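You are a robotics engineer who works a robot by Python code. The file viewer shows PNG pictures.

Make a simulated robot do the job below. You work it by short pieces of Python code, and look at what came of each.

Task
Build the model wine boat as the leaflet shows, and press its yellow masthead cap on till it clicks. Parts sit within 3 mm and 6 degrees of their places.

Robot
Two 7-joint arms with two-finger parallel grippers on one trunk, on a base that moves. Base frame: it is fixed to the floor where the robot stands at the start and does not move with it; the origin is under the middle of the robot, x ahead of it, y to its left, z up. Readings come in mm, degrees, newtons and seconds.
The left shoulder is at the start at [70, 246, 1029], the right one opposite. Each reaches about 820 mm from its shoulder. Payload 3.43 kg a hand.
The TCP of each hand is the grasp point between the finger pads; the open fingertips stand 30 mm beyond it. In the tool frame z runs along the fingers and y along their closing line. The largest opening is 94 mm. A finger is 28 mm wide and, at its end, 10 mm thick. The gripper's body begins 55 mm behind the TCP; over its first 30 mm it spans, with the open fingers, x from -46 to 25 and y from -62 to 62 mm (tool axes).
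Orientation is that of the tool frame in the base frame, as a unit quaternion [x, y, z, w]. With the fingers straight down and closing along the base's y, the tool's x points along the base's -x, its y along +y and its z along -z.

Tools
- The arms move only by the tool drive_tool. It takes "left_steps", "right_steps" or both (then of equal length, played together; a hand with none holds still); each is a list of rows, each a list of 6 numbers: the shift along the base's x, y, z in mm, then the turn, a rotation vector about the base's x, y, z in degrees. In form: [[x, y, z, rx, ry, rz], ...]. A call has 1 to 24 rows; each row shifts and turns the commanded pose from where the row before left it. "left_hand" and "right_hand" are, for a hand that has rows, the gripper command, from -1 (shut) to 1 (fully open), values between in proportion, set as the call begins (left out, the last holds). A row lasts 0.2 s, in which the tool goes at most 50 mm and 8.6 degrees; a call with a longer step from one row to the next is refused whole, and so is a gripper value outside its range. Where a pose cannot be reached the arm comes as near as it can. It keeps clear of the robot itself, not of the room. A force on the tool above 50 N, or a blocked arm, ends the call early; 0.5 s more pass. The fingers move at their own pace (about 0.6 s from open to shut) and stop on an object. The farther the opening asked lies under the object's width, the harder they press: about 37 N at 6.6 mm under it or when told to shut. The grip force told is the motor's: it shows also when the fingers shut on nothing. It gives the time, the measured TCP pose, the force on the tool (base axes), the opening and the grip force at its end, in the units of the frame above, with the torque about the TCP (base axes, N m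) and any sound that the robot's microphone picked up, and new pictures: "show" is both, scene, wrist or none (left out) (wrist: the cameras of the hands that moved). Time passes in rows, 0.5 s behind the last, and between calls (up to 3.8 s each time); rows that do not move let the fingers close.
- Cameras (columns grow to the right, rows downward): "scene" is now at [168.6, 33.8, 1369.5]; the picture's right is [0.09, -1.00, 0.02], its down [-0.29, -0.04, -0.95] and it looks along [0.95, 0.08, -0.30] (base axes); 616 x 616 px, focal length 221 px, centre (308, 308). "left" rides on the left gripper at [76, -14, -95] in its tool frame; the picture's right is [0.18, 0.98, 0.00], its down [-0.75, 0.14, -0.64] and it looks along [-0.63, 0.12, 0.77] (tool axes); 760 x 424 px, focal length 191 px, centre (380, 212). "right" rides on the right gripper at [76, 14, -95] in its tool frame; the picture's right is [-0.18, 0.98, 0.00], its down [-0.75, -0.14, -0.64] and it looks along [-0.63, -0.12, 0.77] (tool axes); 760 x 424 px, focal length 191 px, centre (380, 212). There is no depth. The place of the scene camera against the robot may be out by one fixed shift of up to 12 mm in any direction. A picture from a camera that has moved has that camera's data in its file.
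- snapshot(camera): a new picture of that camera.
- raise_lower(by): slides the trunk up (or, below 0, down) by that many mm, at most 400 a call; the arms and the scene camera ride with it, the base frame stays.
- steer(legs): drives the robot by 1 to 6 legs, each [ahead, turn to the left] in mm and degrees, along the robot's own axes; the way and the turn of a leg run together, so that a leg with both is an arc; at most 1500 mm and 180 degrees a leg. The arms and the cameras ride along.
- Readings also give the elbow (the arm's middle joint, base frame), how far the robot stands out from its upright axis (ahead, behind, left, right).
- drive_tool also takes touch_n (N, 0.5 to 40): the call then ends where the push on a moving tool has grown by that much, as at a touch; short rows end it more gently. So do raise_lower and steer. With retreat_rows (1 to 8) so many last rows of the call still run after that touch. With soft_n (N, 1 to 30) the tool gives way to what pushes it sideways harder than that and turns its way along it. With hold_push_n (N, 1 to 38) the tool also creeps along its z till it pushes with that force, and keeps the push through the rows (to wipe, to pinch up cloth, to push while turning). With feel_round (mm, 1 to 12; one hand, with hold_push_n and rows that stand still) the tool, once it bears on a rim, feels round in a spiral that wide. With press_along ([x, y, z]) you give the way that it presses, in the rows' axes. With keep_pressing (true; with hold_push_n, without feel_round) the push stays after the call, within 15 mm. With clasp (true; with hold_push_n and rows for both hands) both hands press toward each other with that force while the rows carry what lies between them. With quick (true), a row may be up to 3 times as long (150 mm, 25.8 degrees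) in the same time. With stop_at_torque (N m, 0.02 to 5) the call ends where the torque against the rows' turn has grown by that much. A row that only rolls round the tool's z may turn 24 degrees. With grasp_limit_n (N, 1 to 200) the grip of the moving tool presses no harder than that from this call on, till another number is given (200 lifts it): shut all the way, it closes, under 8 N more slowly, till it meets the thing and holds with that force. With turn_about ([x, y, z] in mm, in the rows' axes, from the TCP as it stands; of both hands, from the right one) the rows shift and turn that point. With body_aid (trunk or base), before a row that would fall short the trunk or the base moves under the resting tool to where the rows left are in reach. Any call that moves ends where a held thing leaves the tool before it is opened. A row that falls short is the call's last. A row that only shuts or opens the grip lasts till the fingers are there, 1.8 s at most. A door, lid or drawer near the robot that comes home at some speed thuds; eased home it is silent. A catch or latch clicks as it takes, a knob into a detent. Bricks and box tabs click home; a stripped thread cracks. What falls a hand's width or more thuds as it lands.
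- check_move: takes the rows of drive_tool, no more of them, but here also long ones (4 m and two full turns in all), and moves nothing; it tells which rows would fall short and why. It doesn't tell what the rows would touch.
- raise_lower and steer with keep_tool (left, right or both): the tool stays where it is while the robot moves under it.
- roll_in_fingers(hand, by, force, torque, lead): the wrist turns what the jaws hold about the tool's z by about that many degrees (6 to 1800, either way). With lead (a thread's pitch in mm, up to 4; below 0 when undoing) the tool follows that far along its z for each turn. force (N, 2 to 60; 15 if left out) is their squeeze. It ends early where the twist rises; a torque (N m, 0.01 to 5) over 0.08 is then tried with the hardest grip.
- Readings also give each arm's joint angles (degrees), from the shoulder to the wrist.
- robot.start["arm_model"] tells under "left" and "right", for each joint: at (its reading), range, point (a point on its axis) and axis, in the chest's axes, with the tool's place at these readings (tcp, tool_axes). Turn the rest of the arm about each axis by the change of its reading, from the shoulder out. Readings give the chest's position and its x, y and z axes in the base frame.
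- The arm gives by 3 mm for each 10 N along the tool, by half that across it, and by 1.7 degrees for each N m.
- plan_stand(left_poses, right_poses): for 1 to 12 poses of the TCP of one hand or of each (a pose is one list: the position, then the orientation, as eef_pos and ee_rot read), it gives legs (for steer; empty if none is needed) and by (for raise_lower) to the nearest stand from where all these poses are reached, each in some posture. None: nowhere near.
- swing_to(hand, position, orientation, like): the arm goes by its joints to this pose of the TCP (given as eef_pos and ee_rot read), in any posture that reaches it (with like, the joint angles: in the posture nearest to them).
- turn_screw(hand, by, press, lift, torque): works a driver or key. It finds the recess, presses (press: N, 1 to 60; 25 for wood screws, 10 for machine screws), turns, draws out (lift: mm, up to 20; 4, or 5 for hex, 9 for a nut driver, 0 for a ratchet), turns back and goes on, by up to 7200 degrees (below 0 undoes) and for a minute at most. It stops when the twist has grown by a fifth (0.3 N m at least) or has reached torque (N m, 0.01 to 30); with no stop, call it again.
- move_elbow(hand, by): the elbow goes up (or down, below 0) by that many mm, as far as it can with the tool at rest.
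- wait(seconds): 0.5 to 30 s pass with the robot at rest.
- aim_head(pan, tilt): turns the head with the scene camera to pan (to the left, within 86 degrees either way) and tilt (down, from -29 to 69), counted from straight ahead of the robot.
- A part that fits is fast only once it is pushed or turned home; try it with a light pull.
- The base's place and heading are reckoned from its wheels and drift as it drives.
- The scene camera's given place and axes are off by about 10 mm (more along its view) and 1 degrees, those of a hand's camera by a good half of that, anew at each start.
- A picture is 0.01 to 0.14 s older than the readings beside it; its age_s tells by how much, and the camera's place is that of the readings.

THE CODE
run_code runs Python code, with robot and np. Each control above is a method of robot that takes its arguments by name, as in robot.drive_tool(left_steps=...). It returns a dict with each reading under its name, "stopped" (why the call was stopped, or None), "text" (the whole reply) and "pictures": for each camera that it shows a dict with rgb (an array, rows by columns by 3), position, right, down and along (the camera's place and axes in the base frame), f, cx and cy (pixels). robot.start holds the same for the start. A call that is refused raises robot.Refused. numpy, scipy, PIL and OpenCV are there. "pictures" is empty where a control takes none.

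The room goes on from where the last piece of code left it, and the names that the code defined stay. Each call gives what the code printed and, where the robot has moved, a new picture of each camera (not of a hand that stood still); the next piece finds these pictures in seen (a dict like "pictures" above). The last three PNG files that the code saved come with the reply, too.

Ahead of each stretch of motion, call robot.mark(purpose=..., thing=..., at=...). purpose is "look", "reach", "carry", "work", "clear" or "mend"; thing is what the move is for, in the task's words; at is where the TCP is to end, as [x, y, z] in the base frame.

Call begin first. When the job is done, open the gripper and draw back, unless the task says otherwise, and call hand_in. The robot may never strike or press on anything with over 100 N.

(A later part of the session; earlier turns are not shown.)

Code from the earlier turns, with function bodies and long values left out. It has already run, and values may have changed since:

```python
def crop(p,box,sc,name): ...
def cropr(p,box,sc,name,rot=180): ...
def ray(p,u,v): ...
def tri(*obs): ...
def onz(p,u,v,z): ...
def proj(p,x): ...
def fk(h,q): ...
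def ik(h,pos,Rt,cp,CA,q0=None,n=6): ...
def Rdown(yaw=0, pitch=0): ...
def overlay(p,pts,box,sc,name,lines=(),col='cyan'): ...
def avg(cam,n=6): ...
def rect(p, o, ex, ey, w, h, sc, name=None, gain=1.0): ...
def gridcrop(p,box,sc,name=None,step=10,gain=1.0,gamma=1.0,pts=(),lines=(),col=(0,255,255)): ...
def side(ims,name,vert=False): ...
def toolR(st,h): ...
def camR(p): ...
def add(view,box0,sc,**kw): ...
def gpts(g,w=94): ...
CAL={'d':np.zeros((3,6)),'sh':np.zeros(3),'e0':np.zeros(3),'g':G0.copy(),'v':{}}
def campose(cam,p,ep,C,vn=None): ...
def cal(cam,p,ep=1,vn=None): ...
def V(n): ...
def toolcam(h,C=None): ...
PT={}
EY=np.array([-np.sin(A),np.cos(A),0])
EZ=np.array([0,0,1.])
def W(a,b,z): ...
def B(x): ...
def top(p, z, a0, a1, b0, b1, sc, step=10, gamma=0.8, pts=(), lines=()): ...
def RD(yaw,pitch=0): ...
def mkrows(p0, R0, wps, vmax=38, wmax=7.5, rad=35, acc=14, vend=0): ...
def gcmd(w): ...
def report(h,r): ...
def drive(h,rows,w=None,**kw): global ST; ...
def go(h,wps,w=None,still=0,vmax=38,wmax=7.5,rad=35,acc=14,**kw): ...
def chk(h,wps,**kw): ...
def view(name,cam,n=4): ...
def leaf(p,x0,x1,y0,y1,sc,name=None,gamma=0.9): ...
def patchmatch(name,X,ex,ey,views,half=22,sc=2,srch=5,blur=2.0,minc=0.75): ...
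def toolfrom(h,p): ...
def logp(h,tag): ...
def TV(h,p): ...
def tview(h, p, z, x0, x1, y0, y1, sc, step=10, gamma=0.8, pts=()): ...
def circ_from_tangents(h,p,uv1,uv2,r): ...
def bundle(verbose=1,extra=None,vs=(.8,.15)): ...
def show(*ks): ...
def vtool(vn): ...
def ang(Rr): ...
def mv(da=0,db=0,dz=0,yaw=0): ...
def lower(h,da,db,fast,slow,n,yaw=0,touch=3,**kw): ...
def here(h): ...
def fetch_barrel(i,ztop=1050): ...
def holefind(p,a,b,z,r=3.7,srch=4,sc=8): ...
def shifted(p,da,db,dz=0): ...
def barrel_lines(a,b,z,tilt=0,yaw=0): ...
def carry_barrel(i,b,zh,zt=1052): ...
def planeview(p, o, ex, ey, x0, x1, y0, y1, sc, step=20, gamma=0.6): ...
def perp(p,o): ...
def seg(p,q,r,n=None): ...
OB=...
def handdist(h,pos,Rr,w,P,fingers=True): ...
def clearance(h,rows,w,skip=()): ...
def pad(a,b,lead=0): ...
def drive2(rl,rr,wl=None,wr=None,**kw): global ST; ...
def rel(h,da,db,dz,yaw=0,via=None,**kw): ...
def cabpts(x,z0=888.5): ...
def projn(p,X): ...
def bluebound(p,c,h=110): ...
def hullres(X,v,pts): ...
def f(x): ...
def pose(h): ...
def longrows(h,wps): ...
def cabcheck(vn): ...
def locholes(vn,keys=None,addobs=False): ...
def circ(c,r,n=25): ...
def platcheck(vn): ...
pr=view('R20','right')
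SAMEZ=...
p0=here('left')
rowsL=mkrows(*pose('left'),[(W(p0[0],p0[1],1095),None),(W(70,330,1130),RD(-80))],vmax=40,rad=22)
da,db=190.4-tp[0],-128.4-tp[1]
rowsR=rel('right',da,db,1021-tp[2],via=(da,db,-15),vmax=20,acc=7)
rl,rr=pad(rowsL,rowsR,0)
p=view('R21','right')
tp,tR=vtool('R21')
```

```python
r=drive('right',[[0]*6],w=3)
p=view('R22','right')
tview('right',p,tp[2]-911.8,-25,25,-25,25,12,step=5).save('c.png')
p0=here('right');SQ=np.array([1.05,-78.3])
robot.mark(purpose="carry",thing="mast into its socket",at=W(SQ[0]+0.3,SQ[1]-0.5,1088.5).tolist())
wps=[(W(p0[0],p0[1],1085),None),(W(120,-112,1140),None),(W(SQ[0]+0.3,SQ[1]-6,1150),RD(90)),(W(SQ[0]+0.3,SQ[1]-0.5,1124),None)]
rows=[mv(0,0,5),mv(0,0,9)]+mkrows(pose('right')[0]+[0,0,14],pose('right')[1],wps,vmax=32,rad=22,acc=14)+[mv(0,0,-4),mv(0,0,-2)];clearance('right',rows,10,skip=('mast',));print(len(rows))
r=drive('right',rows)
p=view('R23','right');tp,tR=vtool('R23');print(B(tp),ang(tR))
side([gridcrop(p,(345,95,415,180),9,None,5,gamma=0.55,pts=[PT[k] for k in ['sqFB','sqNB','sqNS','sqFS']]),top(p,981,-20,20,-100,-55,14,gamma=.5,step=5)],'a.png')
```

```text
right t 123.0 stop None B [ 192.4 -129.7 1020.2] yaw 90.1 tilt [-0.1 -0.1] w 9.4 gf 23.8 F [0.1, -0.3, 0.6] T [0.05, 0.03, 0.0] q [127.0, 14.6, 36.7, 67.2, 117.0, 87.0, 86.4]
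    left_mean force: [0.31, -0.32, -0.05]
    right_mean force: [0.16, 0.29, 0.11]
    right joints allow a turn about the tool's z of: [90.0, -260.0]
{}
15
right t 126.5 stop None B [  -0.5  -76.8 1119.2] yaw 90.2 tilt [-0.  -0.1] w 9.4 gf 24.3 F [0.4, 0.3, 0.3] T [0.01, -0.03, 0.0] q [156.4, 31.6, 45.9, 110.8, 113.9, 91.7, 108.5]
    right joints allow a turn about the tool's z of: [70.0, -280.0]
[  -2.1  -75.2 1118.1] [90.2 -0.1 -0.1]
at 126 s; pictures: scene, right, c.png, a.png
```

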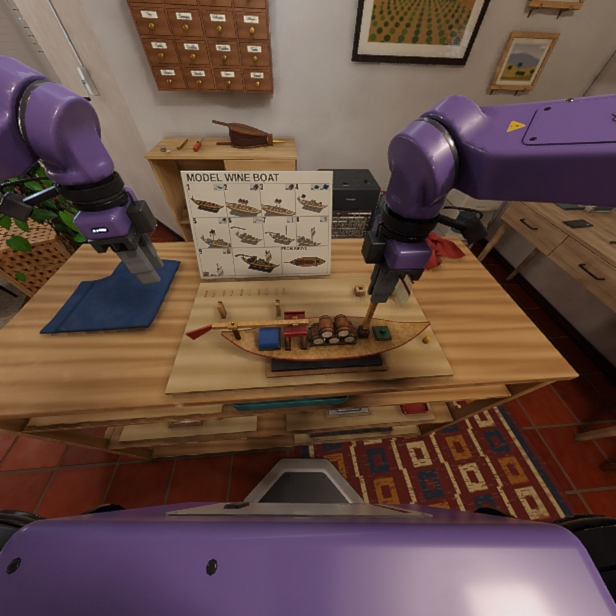

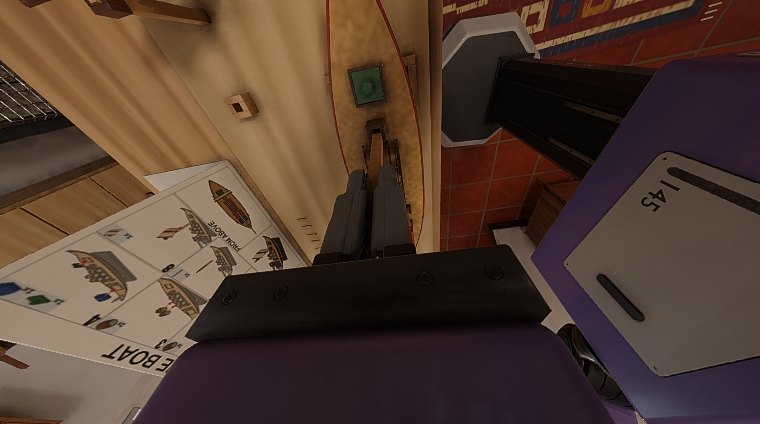

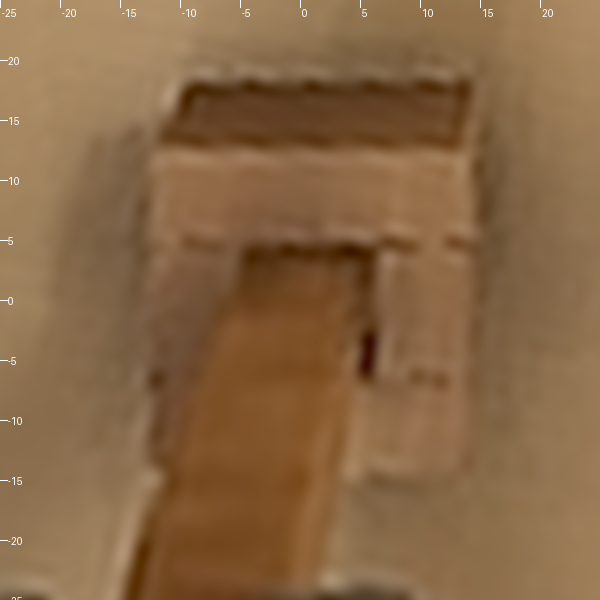

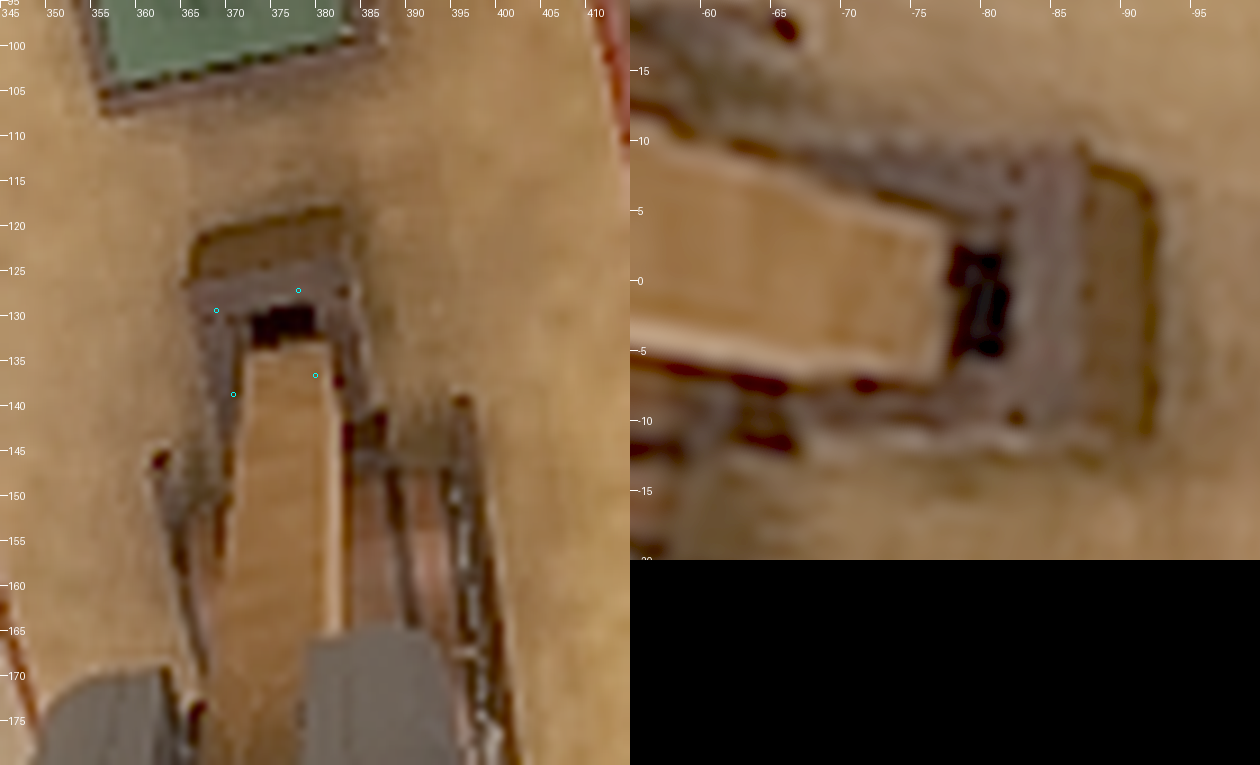

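```python
def mastcheck(vn):
    p=view(vn,'right');tp,tR=vtool(vn);f=B(tp+tR.apply([-0.7,0,130.3]));print(B(tp),ang(tR),'foot',f)
    sq=[(f[0]+sa*5,f[1]+sb*5) for sa,sb in [(1,1),(1,-1),(-1,-1),(-1,1),(1,1)]]
    side([top(p,981,-17,18,-97,-62,18,gamma=.5,step=5),top(p,f[2],-17,18,-97,-62,18,gamma=.5,step=5,lines=[sq])],'a.png')
r=drive('right',[mv(0.8,-1.4,-1.3),mv(0,0,-1.4),mv(0,0,-1.3)])
mastcheck('R24')
```

```text
right t 127.4 stop None B [   0.7  -78.7 1114.6] yaw 90.2 tilt [-0.  -0.1] w 9.4 gf 24.1 F [0.0, -0.3, -0.4] T [0.0, -0.03, -0.01] q [156.1, 31.8, 45.6, 111.1, 113.7, 91.1, 108.7]
    right joints allow a turn about the tool's z of: [70.0, -280.0]
[   0.3  -77.4 1113.8] [90.1 -0.1 -0.2] foot [  0.  -77.  983.5]
at 127 s; pictures: scene, right, a.png
```

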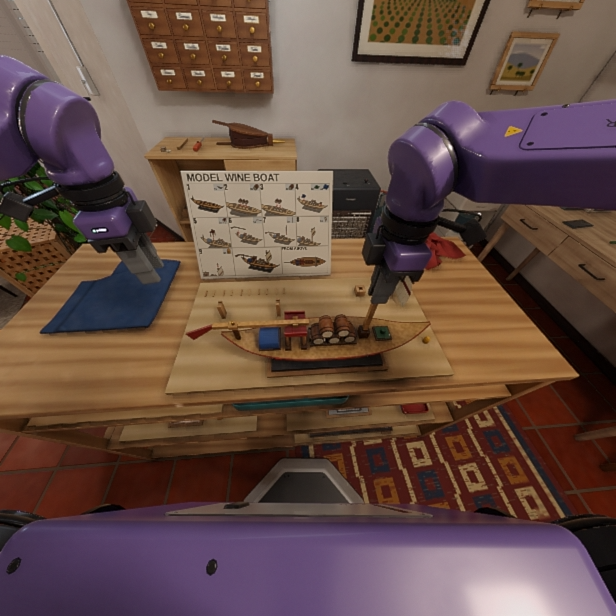

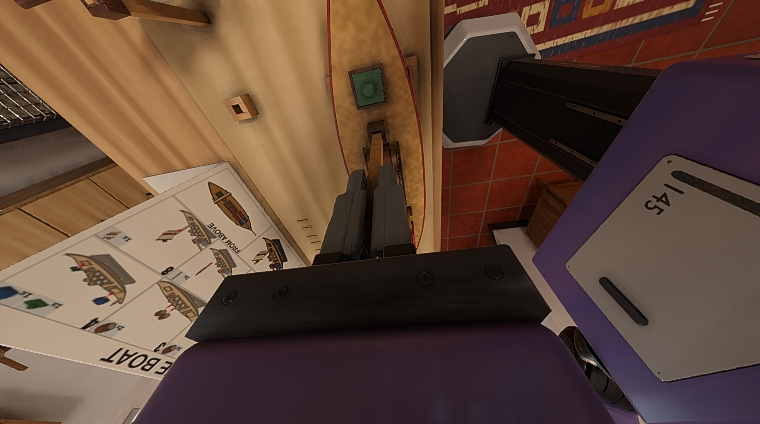

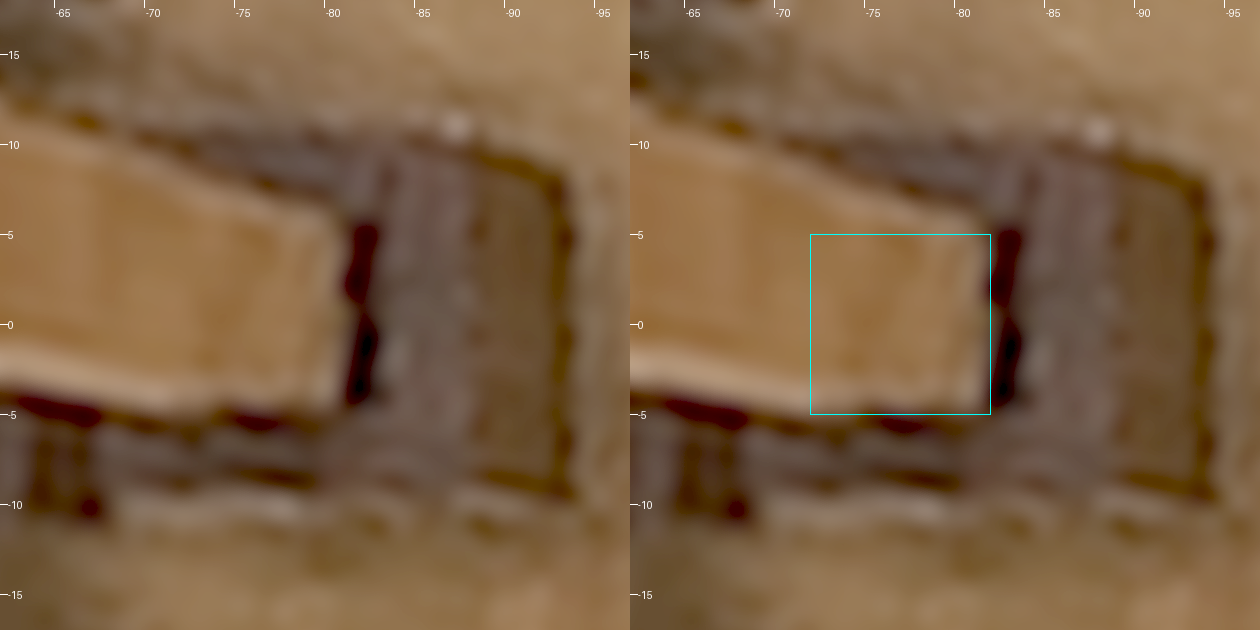

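```python
r=drive('right',[mv(0,-0.25,-0.8)]+[mv(0,0,-1.0)]*4+[mv(0,0,-2.5)]*7+[mv(0,0,-1.3)]*5,touch_n=4)
mastcheck('R25')
```

```text
right t 131.4 stop stopped in row 17 (right hand): the force on the tool changed by as much as was asked; the commanded pose now lies on the row's line, as far along as the tool got B [   1.   -79.2 1089.1] yaw 90.2 tilt [ 0.2 -0.1] w 9.4 gf 24.5 F [1.6, -2.4, 1.6] T [-0.26, -0.18, 0.02] q [154.2, 32.2, 44.9, 113.9, 112.9, 86.5, 112.2]
    right joints allow a turn about the tool's z of: [70.0, -290.0]
    stopped in row 17 (right hand): the force on the tool changed by as much as was asked; the commanded pose now lies on the row's line, as far along as the tool got
[   0.2  -77.6 1088. ] [90.2  0.3 -0.2] foot [  0.8 -77.5 957.7]
at 131 s; pictures: scene, right, a.png
```

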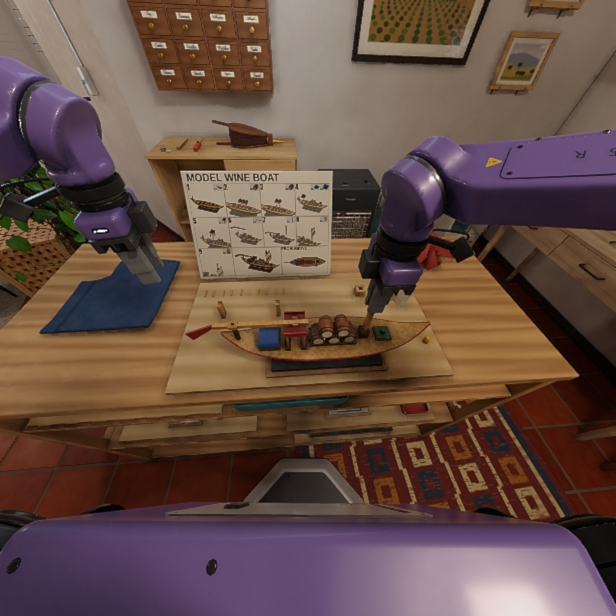

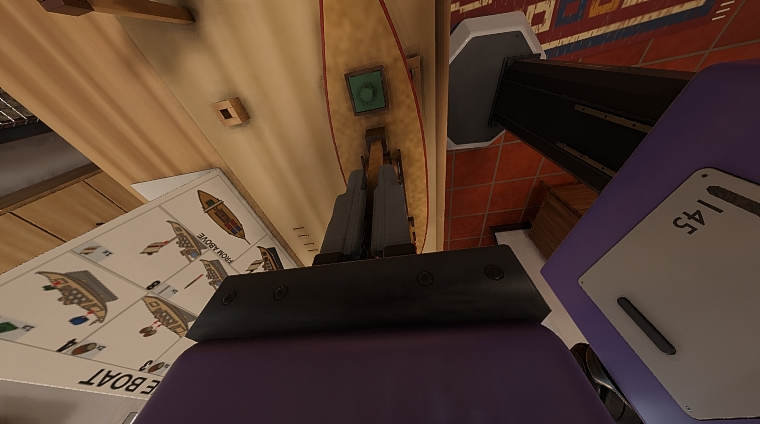

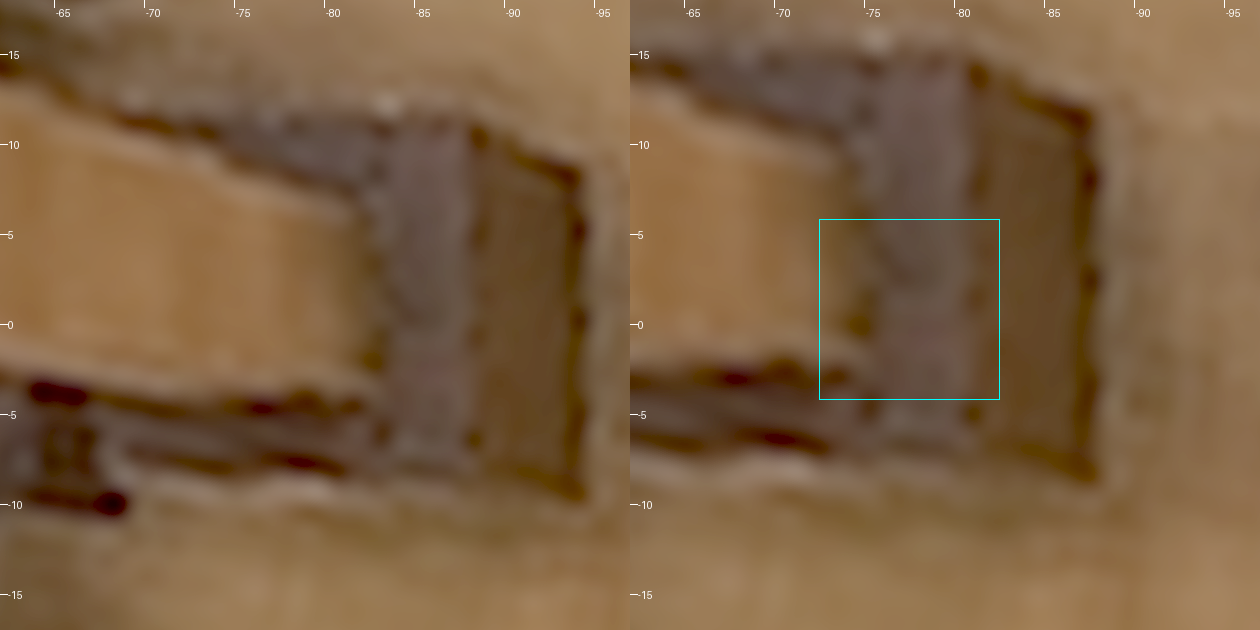

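```python
robot.mark(purpose="clear",thing="mast",at=W(1,-130,1150).tolist())
r=drive('right',[[0]*6],w=37)
p=view('R26','right');gridcrop(p,(330,100,430,275),5,'c.png',10,gamma=0.6)
OB['mast']=seg(W(1.05,-78.3,980),W(1.05,-78.3,1130),7)
SG=np.array([179.5,-221.5]);p0=here('right')
wps=[(W(p0[0],p0[1]-4,1135),None),(W(15,-150,1165),RD(100)),(W(SG[0]-8,SG[1],1120),RD(180)),(W(*SG,1058),None)]
rows=mkrows(*pose('right'),wps,vmax=40,wmax=8.3,rad=22,acc=13);clearance('right',rows,37);print(len(rows))
print(robot.check_move(right_steps=rows)['text'])
print(robot.check_move(right_steps=longrows('right',wps+[(W(*SG,1023),None),(W(*SG,1100),None),(W(1,-150,1180),None),(W(1,-81,1170),None),(W(1,-81,1130),None)]))['text'])
```

```text
right t 132.6 stop None B [   0.5  -79.  1088.1] yaw 90.2 tilt [ 0.1 -0. ] w 37.3 gf 0.2 F [0.2, 0.2, 0.0] T [0.01, -0.02, -0.01] q [154.1, 32.3, 44.8, 113.8, 112.8, 86.5, 112.0]
    left_mean force: [-0.23, -0.05, 0.01]
    right_mean force: [0.23, -0.34, 0.02]
    right joints allow a turn about the tool's z of: [70.0, -290.0]
{'mast': (8.2, 0), 'sail': (17.2, 16)}
17
every row is in reach
every row is in reach
at 133 s; pictures: scene, right, c.png
```

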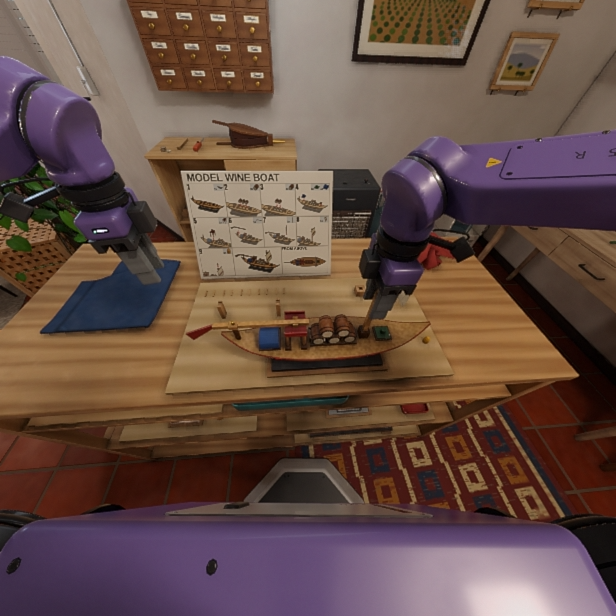

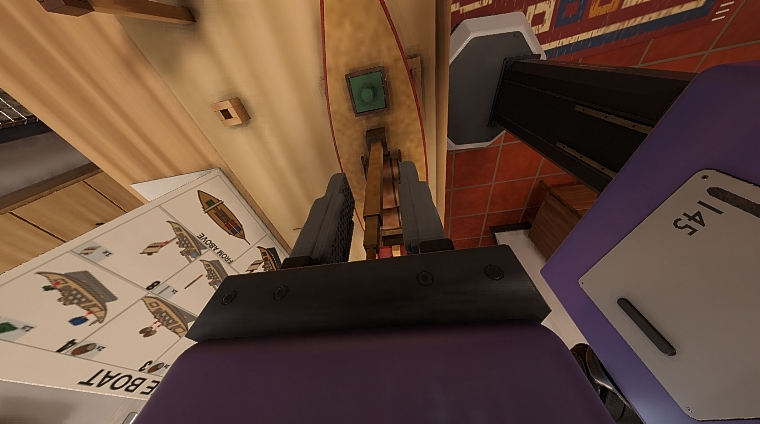

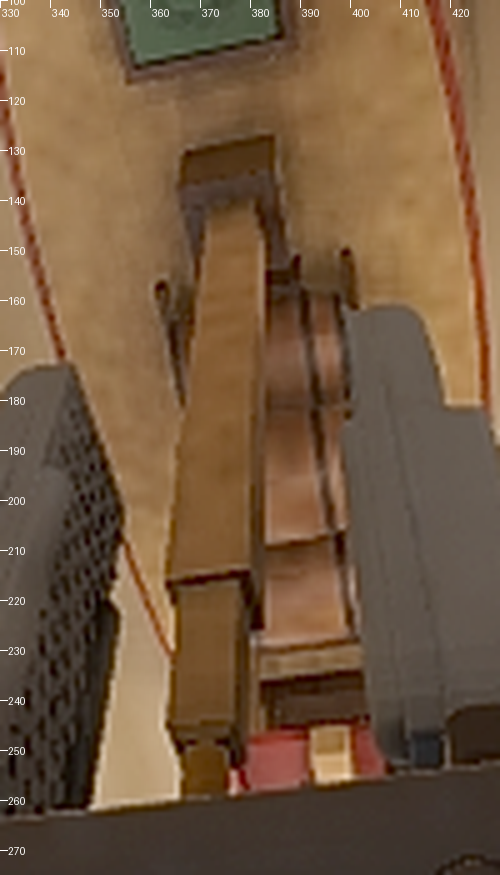

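```python
robot.mark(purpose="reach",thing="sail",at=W(*SG,1023).tolist())
r=drive('right',rows)
p=view('R27','right');tp,tR=vtool('R27');print(B(tp),ang(tR))
side([gridcrop(p,(330,30,430,260),4.5,None,10,gamma=0.6),top(p,1005.5,160,200,-242,-202,16,gamma=.55,step=5)],'a.png')
gridcrop(p,(0,0,760,424),2,'b.png',20,gamma=.8,pts=list(PT.values()))
```

```text
right t 137.1 stop None B [ 179.9 -223.3 1058.7] yaw -180.3 tilt [-0.4 -0.2] w 37.3 gf 0.0 F [1.3, -0.1, 0.5] T [0.02, 0.01, 0.02] q [126.9, 29.6, 45.2, 67.8, 98.9, 99.4, -12.3]
    right joints allow a turn about the tool's z of: [180.0, -160.0]
[ 178.7 -221.5 1057.9] [-180.3   -0.4   -0.1]
at 137 s; pictures: scene, right, a.png, b.png
```

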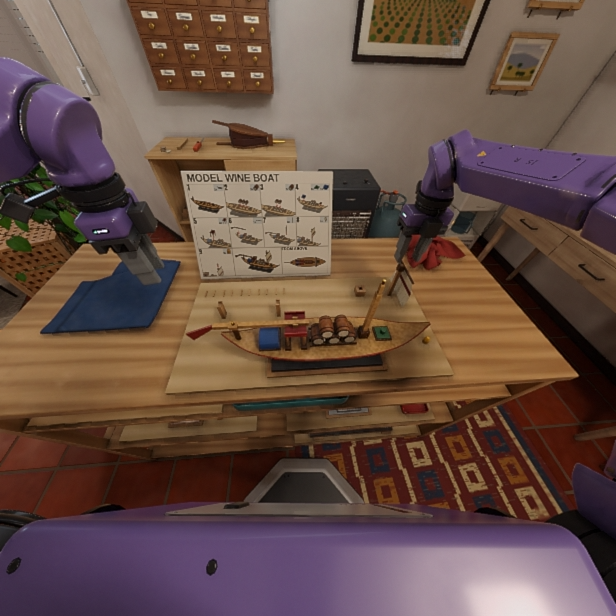

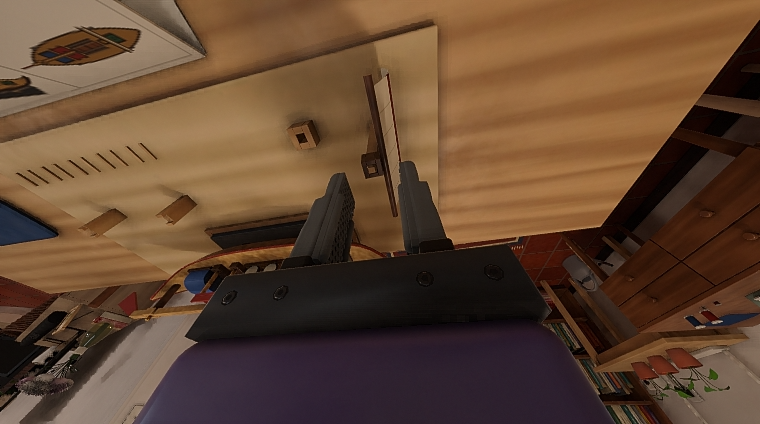

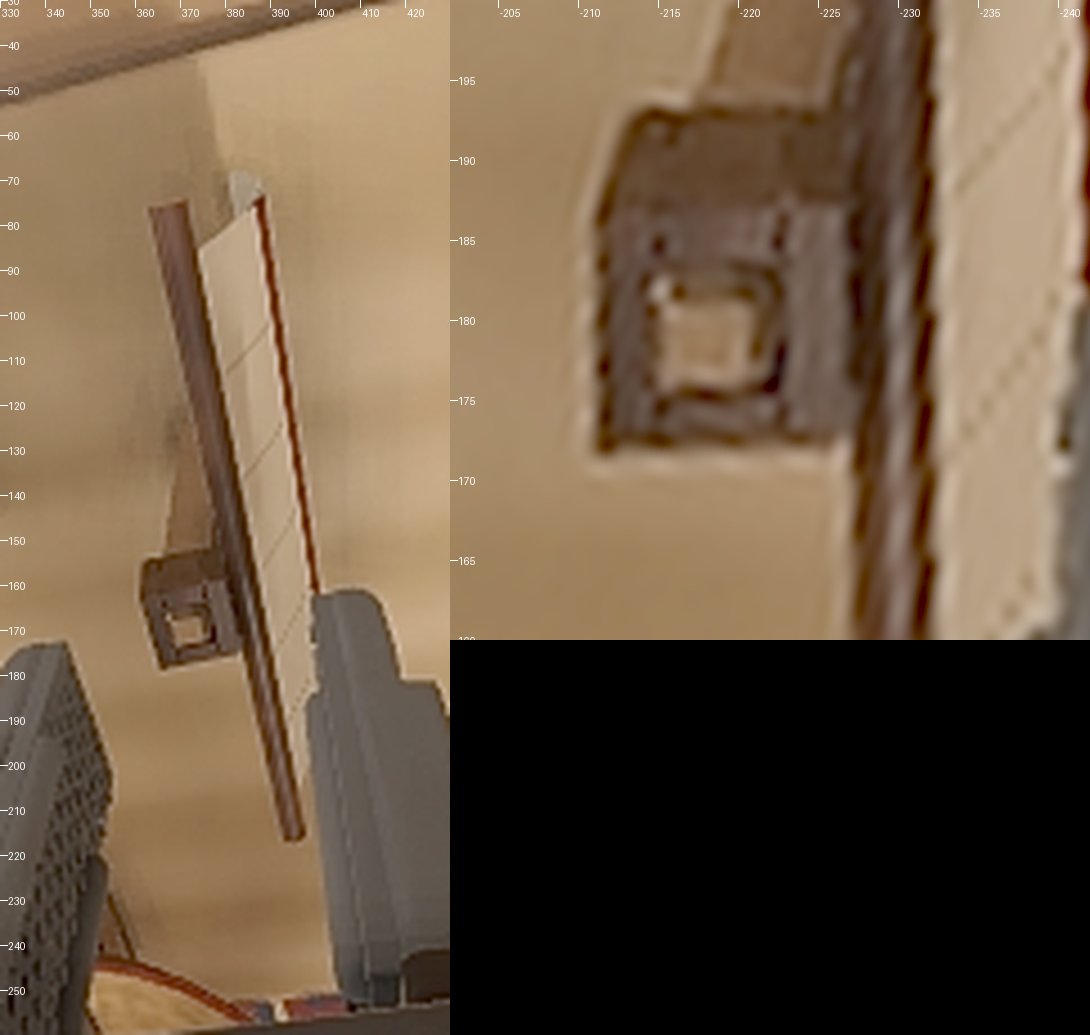

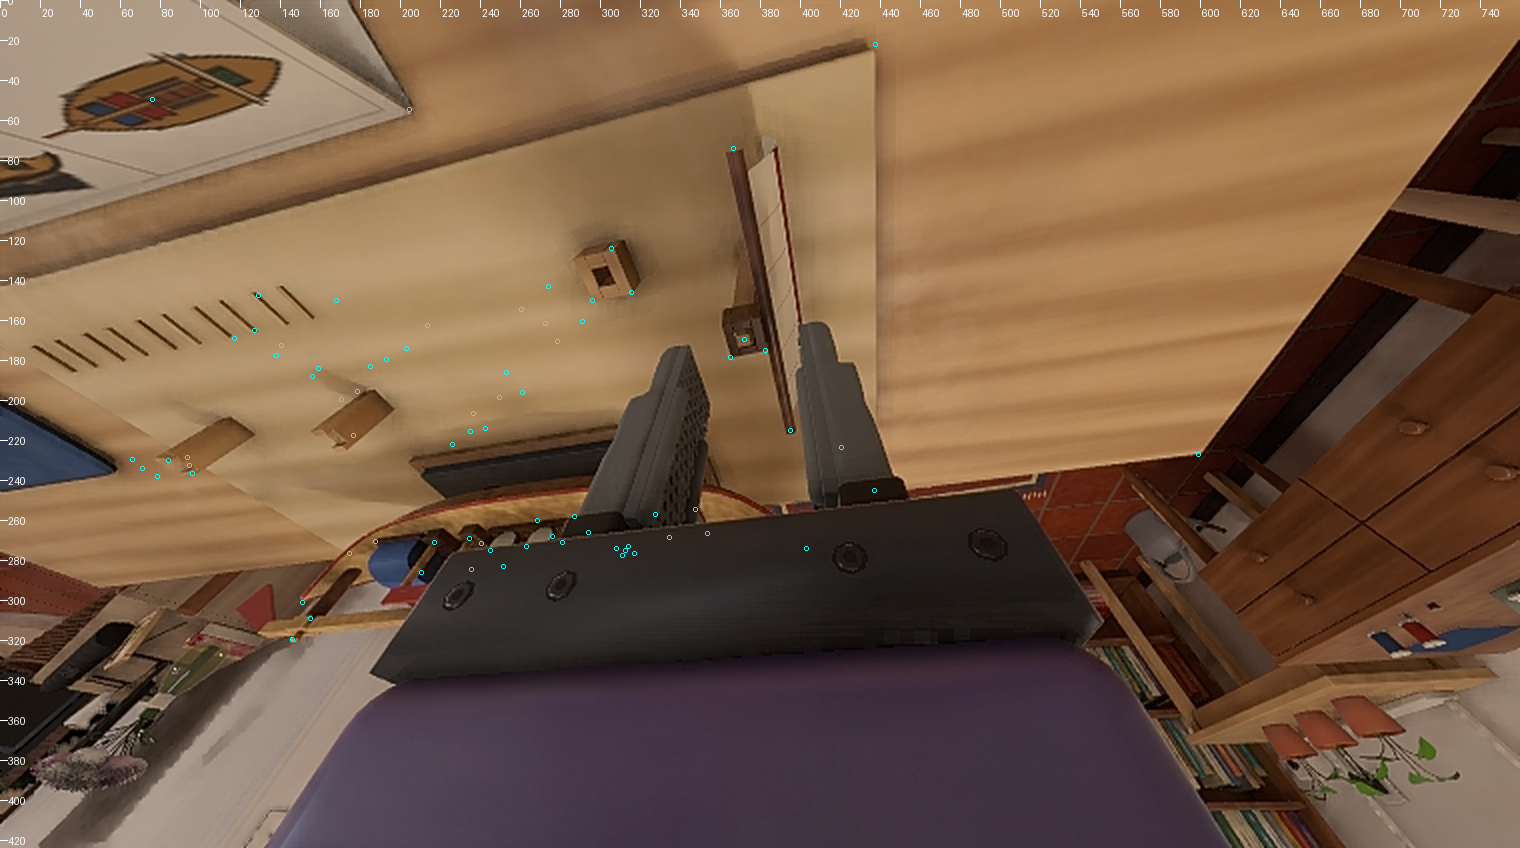

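```python
r=drive('right',rel('right',0.8,-0.1,-34.5,yaw=0.2,vmax=14,acc=6))
p=view('R28','right');tp,tR=vtool('R28');print(B(tp),ang(tR))
side([gridcrop(p,(330,130,430,250),6,None,10,gamma=0.55),tview('right',p,tp[2]-1005.5,-20,20,-25,25,14,step=5,gamma=.55)],'a.png')
```

```text
right t 138.6 stop None B [ 181.1 -223.6 1023.3] yaw -179.9 tilt [-0.  -0.2] w 37.3 gf 0.1 F [0.5, -0.2, -0.1] T [0.01, -0.01, 0.0] q [123.9, 31.1, 45.7, 70.5, 98.5, 94.0, -8.8]
    right joints allow a turn about the tool's z of: [180.0, -160.0]
[ 180.8 -221.6 1022.6] [-179.9    0.1   -0.2]
at 139 s; pictures: scene, right, a.png
```

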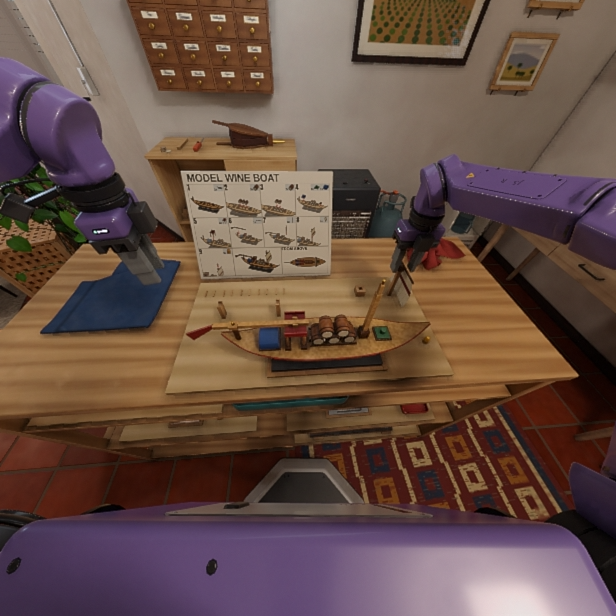

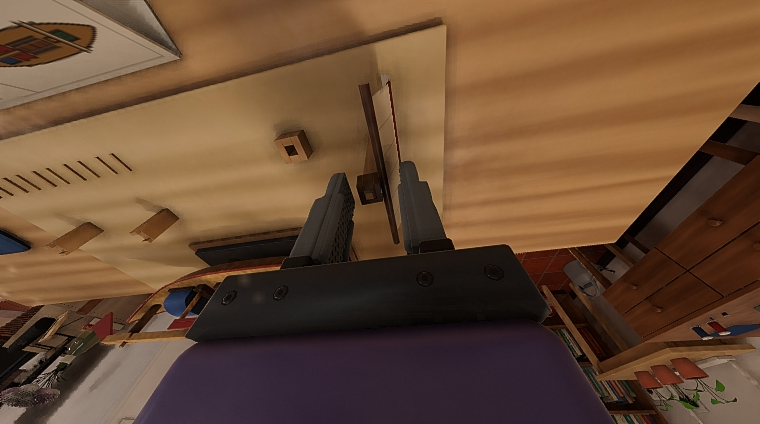

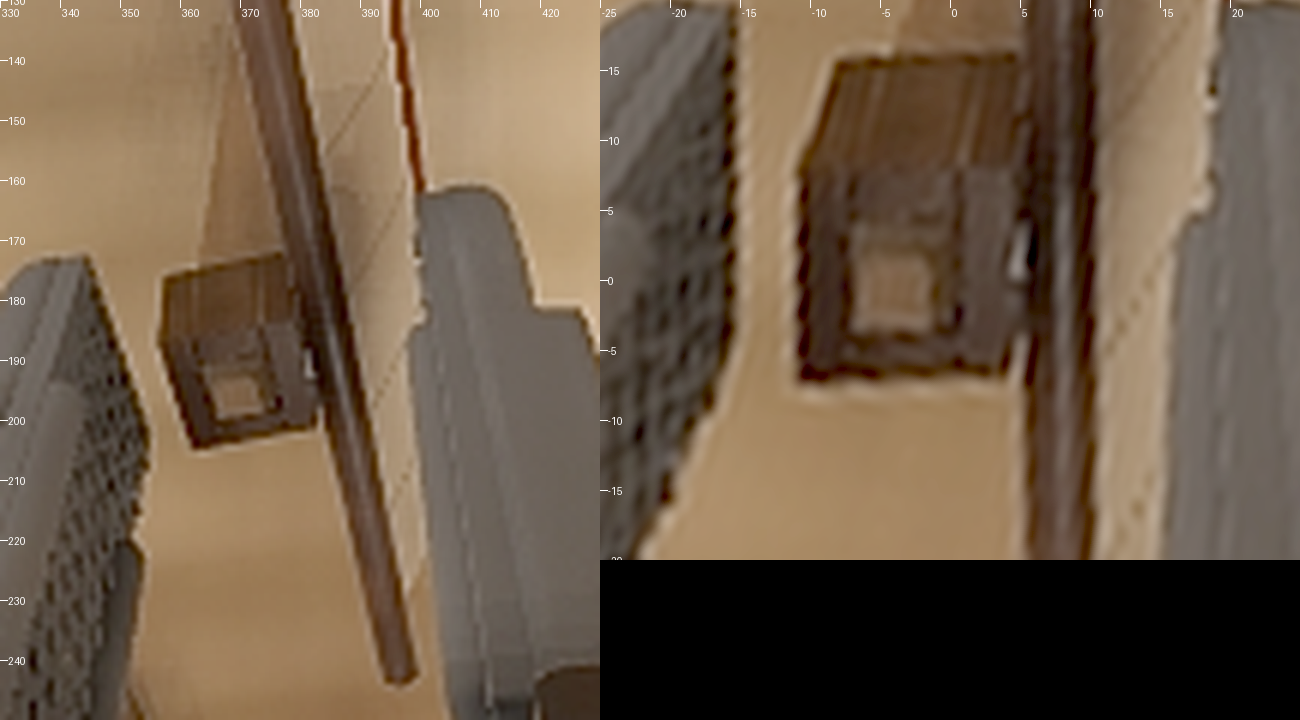

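```python
r=drive('right',[[0]*6],w=16.5)
p=view('R29','right');tp,tR=vtool('R29');print(B(tp),ang(tR))
S6=view('S6','scene')
side([tview('right',p,tp[2]-1005.5,-20,20,-20,20,14,step=5,gamma=.5),gridcrop(S6,(355,270,400,345),9,None,5,gamma=.7,lines=[[W(1.05,-78.3,981),W(1.05,-78.3,1130)]])],'a.png')
```

```text
right t 139.4 stop None B [ 180.2 -222.6 1023.4] yaw -180.0 tilt [0.1 0. ] w 20.8 gf 22.4 F [0.3, 1.4, -0.3] T [0.01, 0.03, -0.03] q [123.9, 31.2, 45.8, 70.5, 98.6, 94.0, -8.9]
    left_mean force: [-0.17, 0.17, -0.09]
    right_mean force: [-0.02, 0.11, 0.08]
    right joints allow a turn about the tool's z of: [180.0, -160.0]
[ 178.9 -219.9 1022.8] [-179.9    0.2    0. ]
at 139 s; pictures: scene, right, a.png
```

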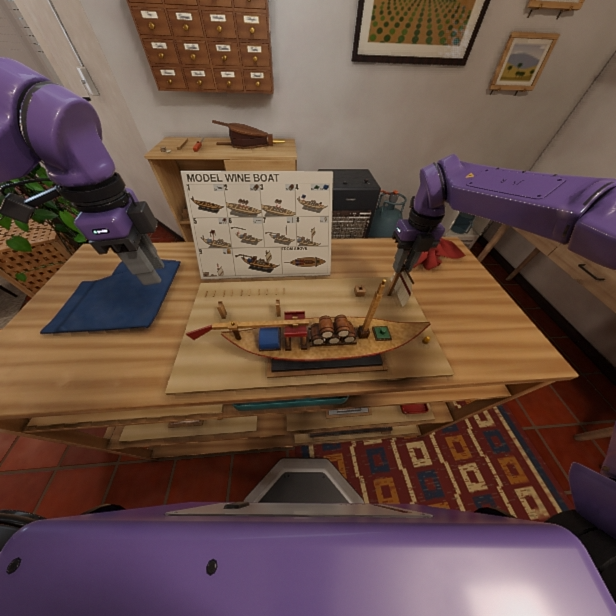

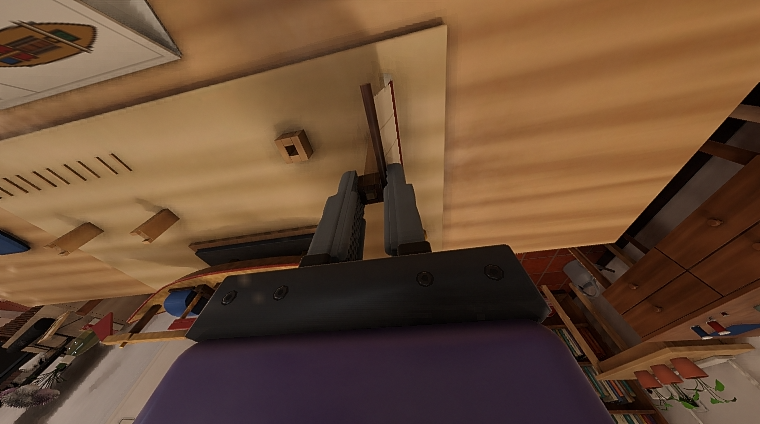

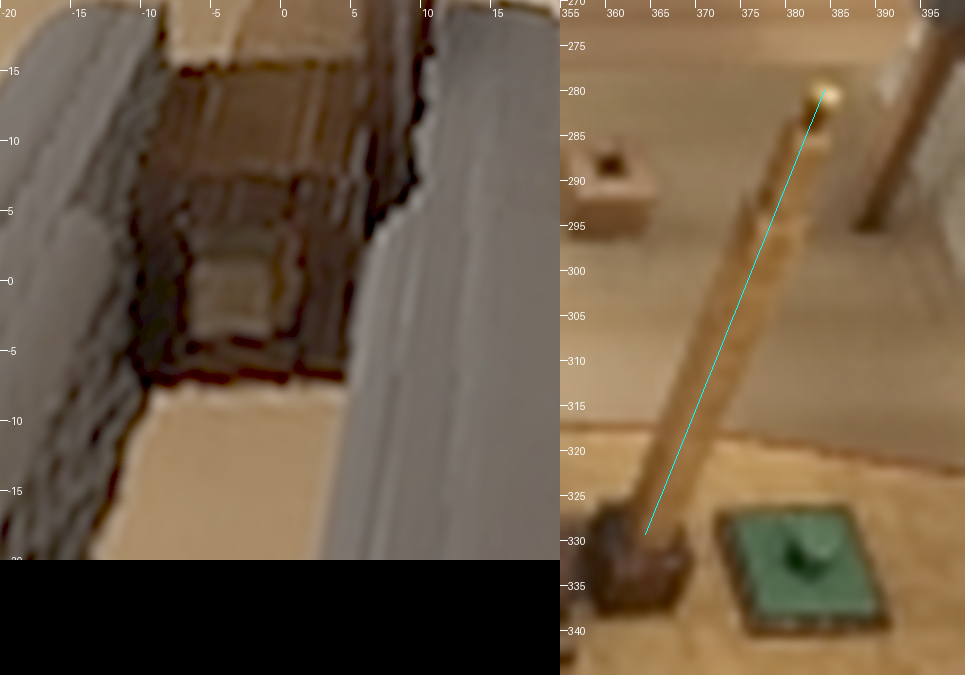

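```python
p0=here('right');TS=np.array([1.0,-81.1])
robot.mark(purpose="carry",thing="sail onto the mast",at=W(*TS,1130.5).tolist())
wps=[(W(p0[0],p0[1],1110),None),(W(40,-115,1200),None),(W(TS[0],TS[1]-3,1197),RD(180)),(W(*TS,1180),None)]
rows=[mv(0,0,5),mv(0,0,9)]+mkrows(pose('right')[0]+[0,0,14],pose('right')[1],wps,vmax=32,rad=25,acc=12)+[mv(0,0,-3),mv(0,0,-2)];clearance('right',rows,21,skip=('sail',));print(len(rows))
r=drive('right',rows)
p=view('R30','right');tp,tR=vtool('R30');print(B(tp),ang(tR))
side([gridcrop(p,(340,100,410,215),8,None,5,gamma=0.5,pts=[W(1.05,-78.3,1130),PT['sqFB'],PT['sqFS']]),tview('right',p,tp[2]-1119.5,-15,35,-20,15,16,step=5,gamma=.5)],'a.png')
```

```text
{'mast': (9.9, 16)}
17
right t 143.2 stop None B [   1.5  -79.4 1173.9] yaw -179.9 tilt [-0.3  0.2] w 20.8 gf 21.2 F [-0.3, 0.6, -0.8] T [0.01, 0.01, 0.01] q [153.2, 34.8, 55.2, 103.8, 105.5, 107.1, 13.3]
    right joints allow a turn about the tool's z of: [170.0, -180.0]
[   0.6  -77.4 1173.7] [-179.9   -0.2    0.1]
at 143 s; pictures: scene, right, a.png
```

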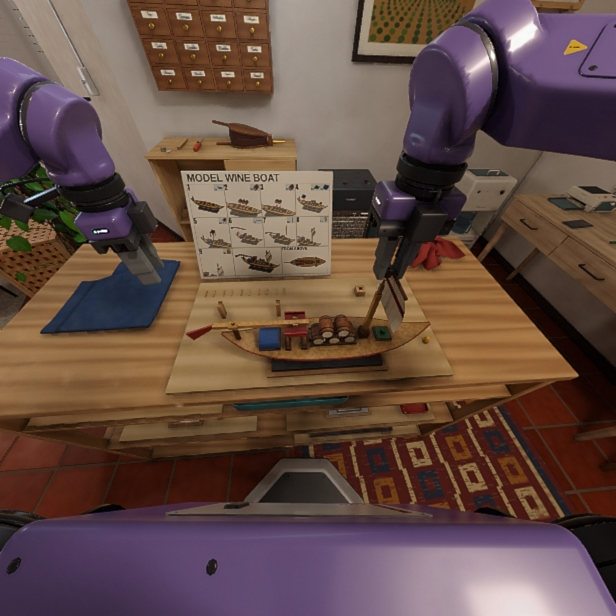

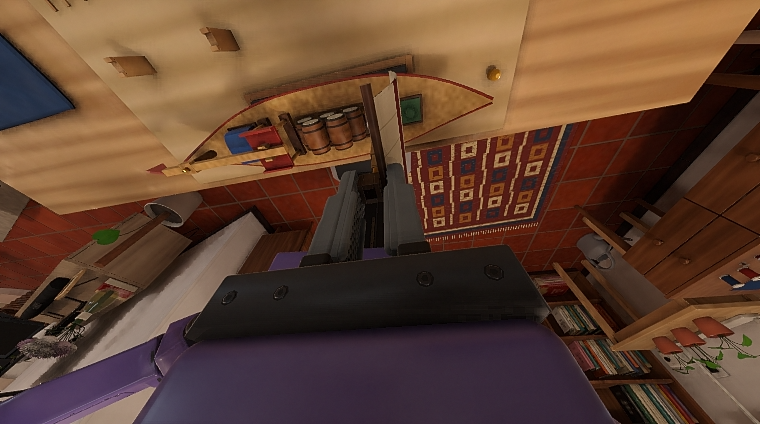

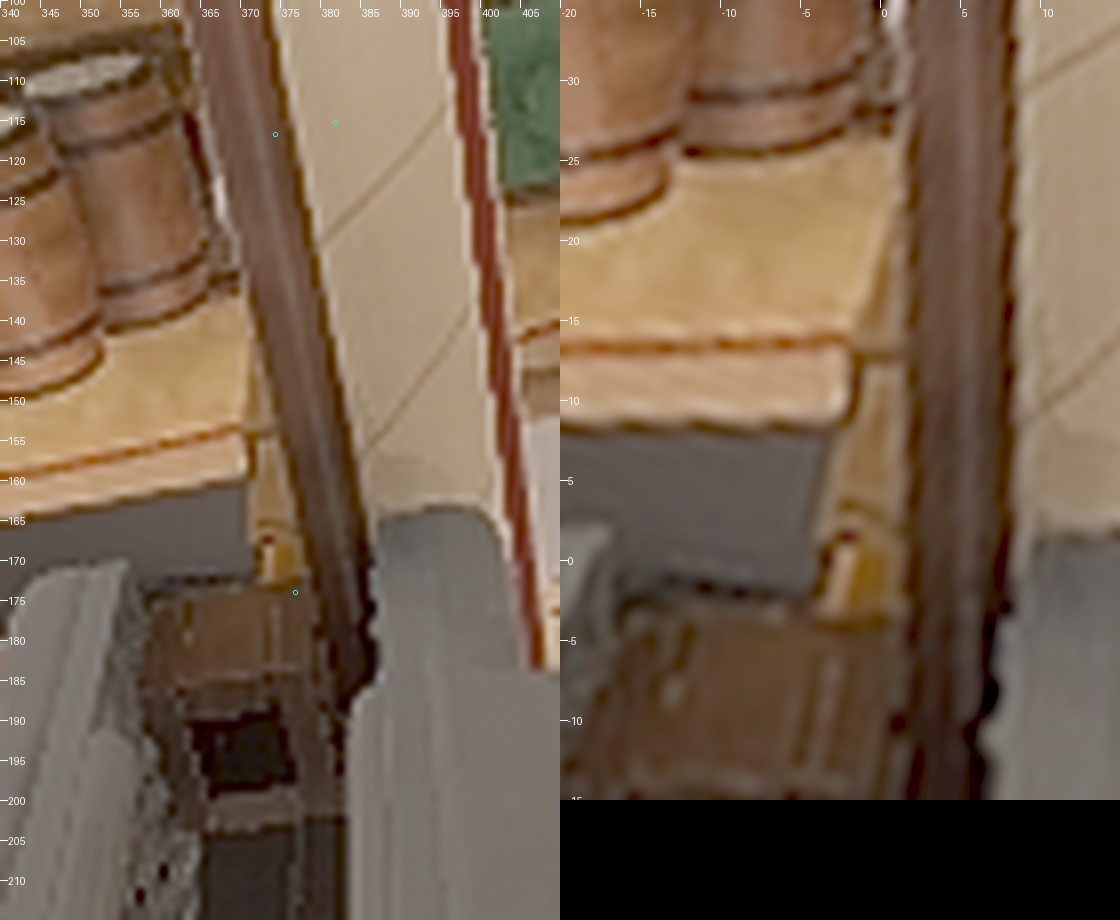

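```python
r=drive('right',[mv(-0.1,-1.4,-2.5),mv(0,0,-3.5),mv(0,0,-2.5)])
def sailcheck(vn):
    p=view(vn,'right');tp,tR=vtool(vn);print(B(tp),ang(tR))
    side([gridcrop(p,(345,125,400,210),9,None,5,gamma=0.5),tview('right',p,tp[2]-1098,-15,25,-20,15,16,step=5,gamma=.5,pts=[(5.1,-7.8),(5.1,2.2)]),gridcrop(avg('scene'),(365,255,410,335),8,None,5,gamma=.6)],'a.png')
sailcheck('R31')
```

```text
right t 144.2 stop None B [   1.6  -81.6 1165.8] yaw -179.9 tilt [-0.3  0.2] w 20.8 gf 22.0 F [0.2, -0.7, 0.0] T [0.0, 0.01, 0.02] q [152.6, 35.4, 55.0, 105.0, 105.3, 105.8, 14.3]
    right joints allow a turn about the tool's z of: [160.0, -190.0]
[   0.6  -79.9 1165. ] [-179.9   -0.2    0.1]
at 144 s; pictures: scene, right, a.png
```

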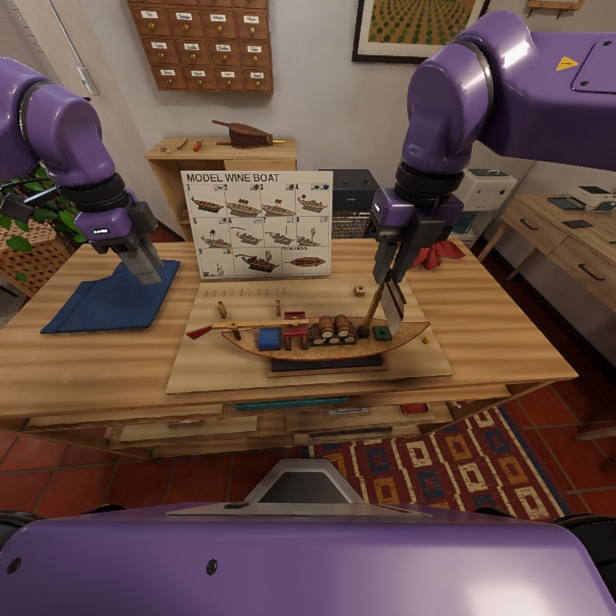

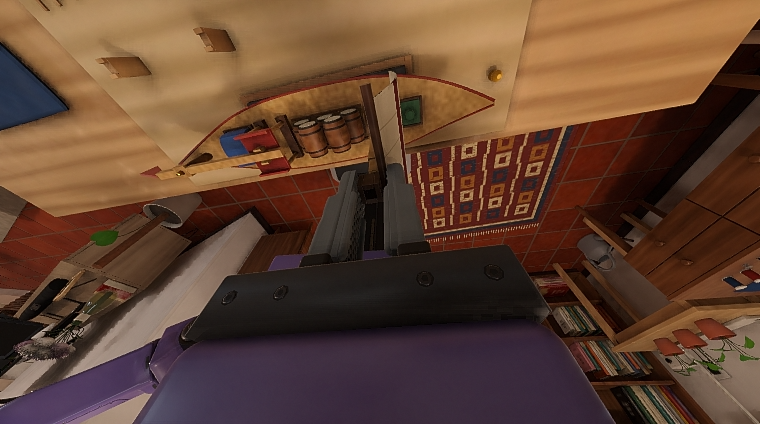

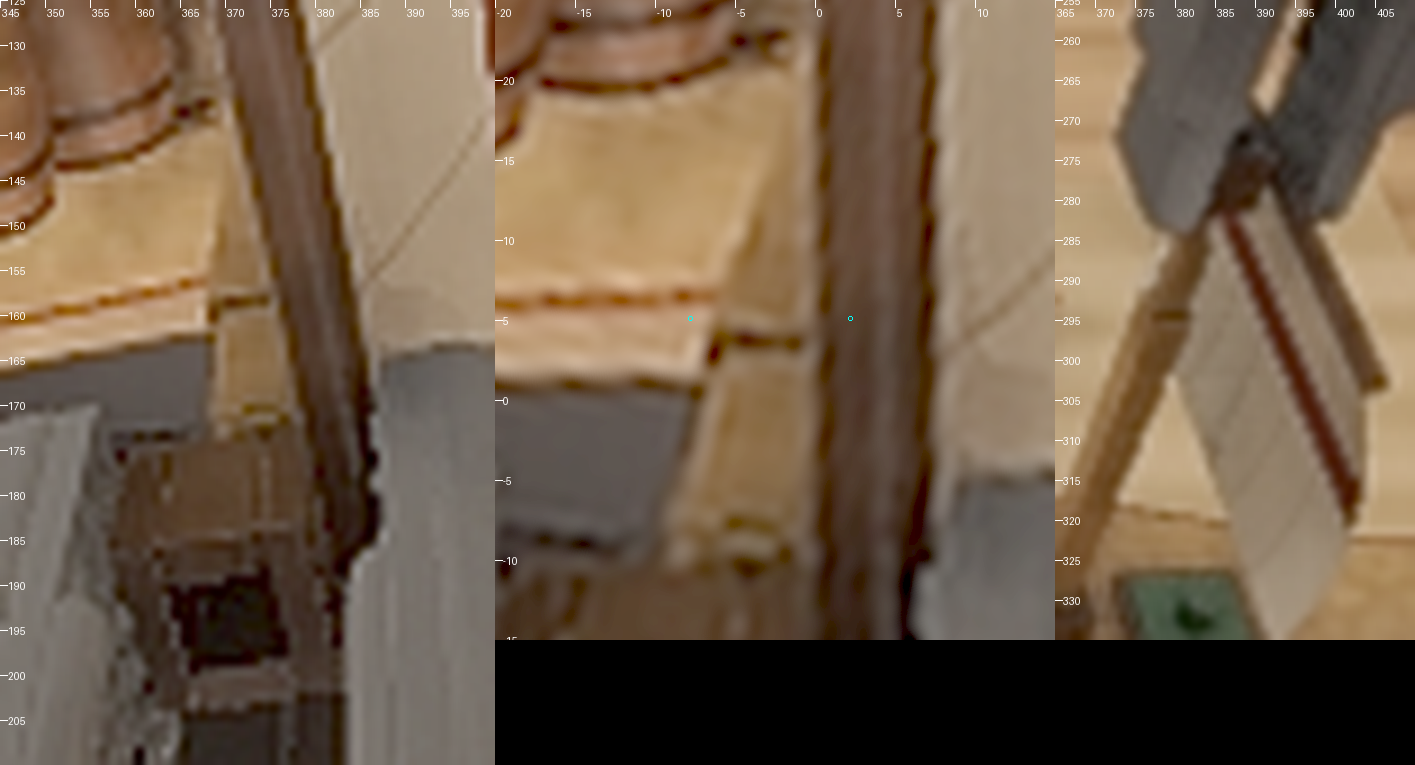

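```python
r=drive('right',[mv(-0.4,0,-1.5)]+[mv(0,0,-2.0)]*5+[mv(0,0,-1.3)]*4+[mv(0,0,-2.5)]*6+[mv(0,0,-1.3)]*5,touch_n=3)
sailcheck('R32')
```

```text
right t 149.0 stop stopped in row 21 (right hand): the force on the tool changed by as much as was asked; the commanded pose now lies on the row's line, as far along as the tool got B [  -0.1  -81.5 1131.1] yaw -179.9 tilt [-0.2  0.2] w 20.8 gf 21.1 F [0.2, 0.1, 2.9] T [0.02, -0.02, 0.0] q [150.0, 37.0, 54.5, 109.4, 104.6, 100.2, 18.9]
    right joints allow a turn about the tool's z of: [160.0, -190.0]
    stopped in row 21 (right hand): the force on the tool changed by as much as was asked; the commanded pose now lies on the row's line, as far along as the tool got
[  -1.3  -79.9 1131. ] [-179.8   -0.2    0.2]
at 149 s; pictures: scene, right, a.png
```

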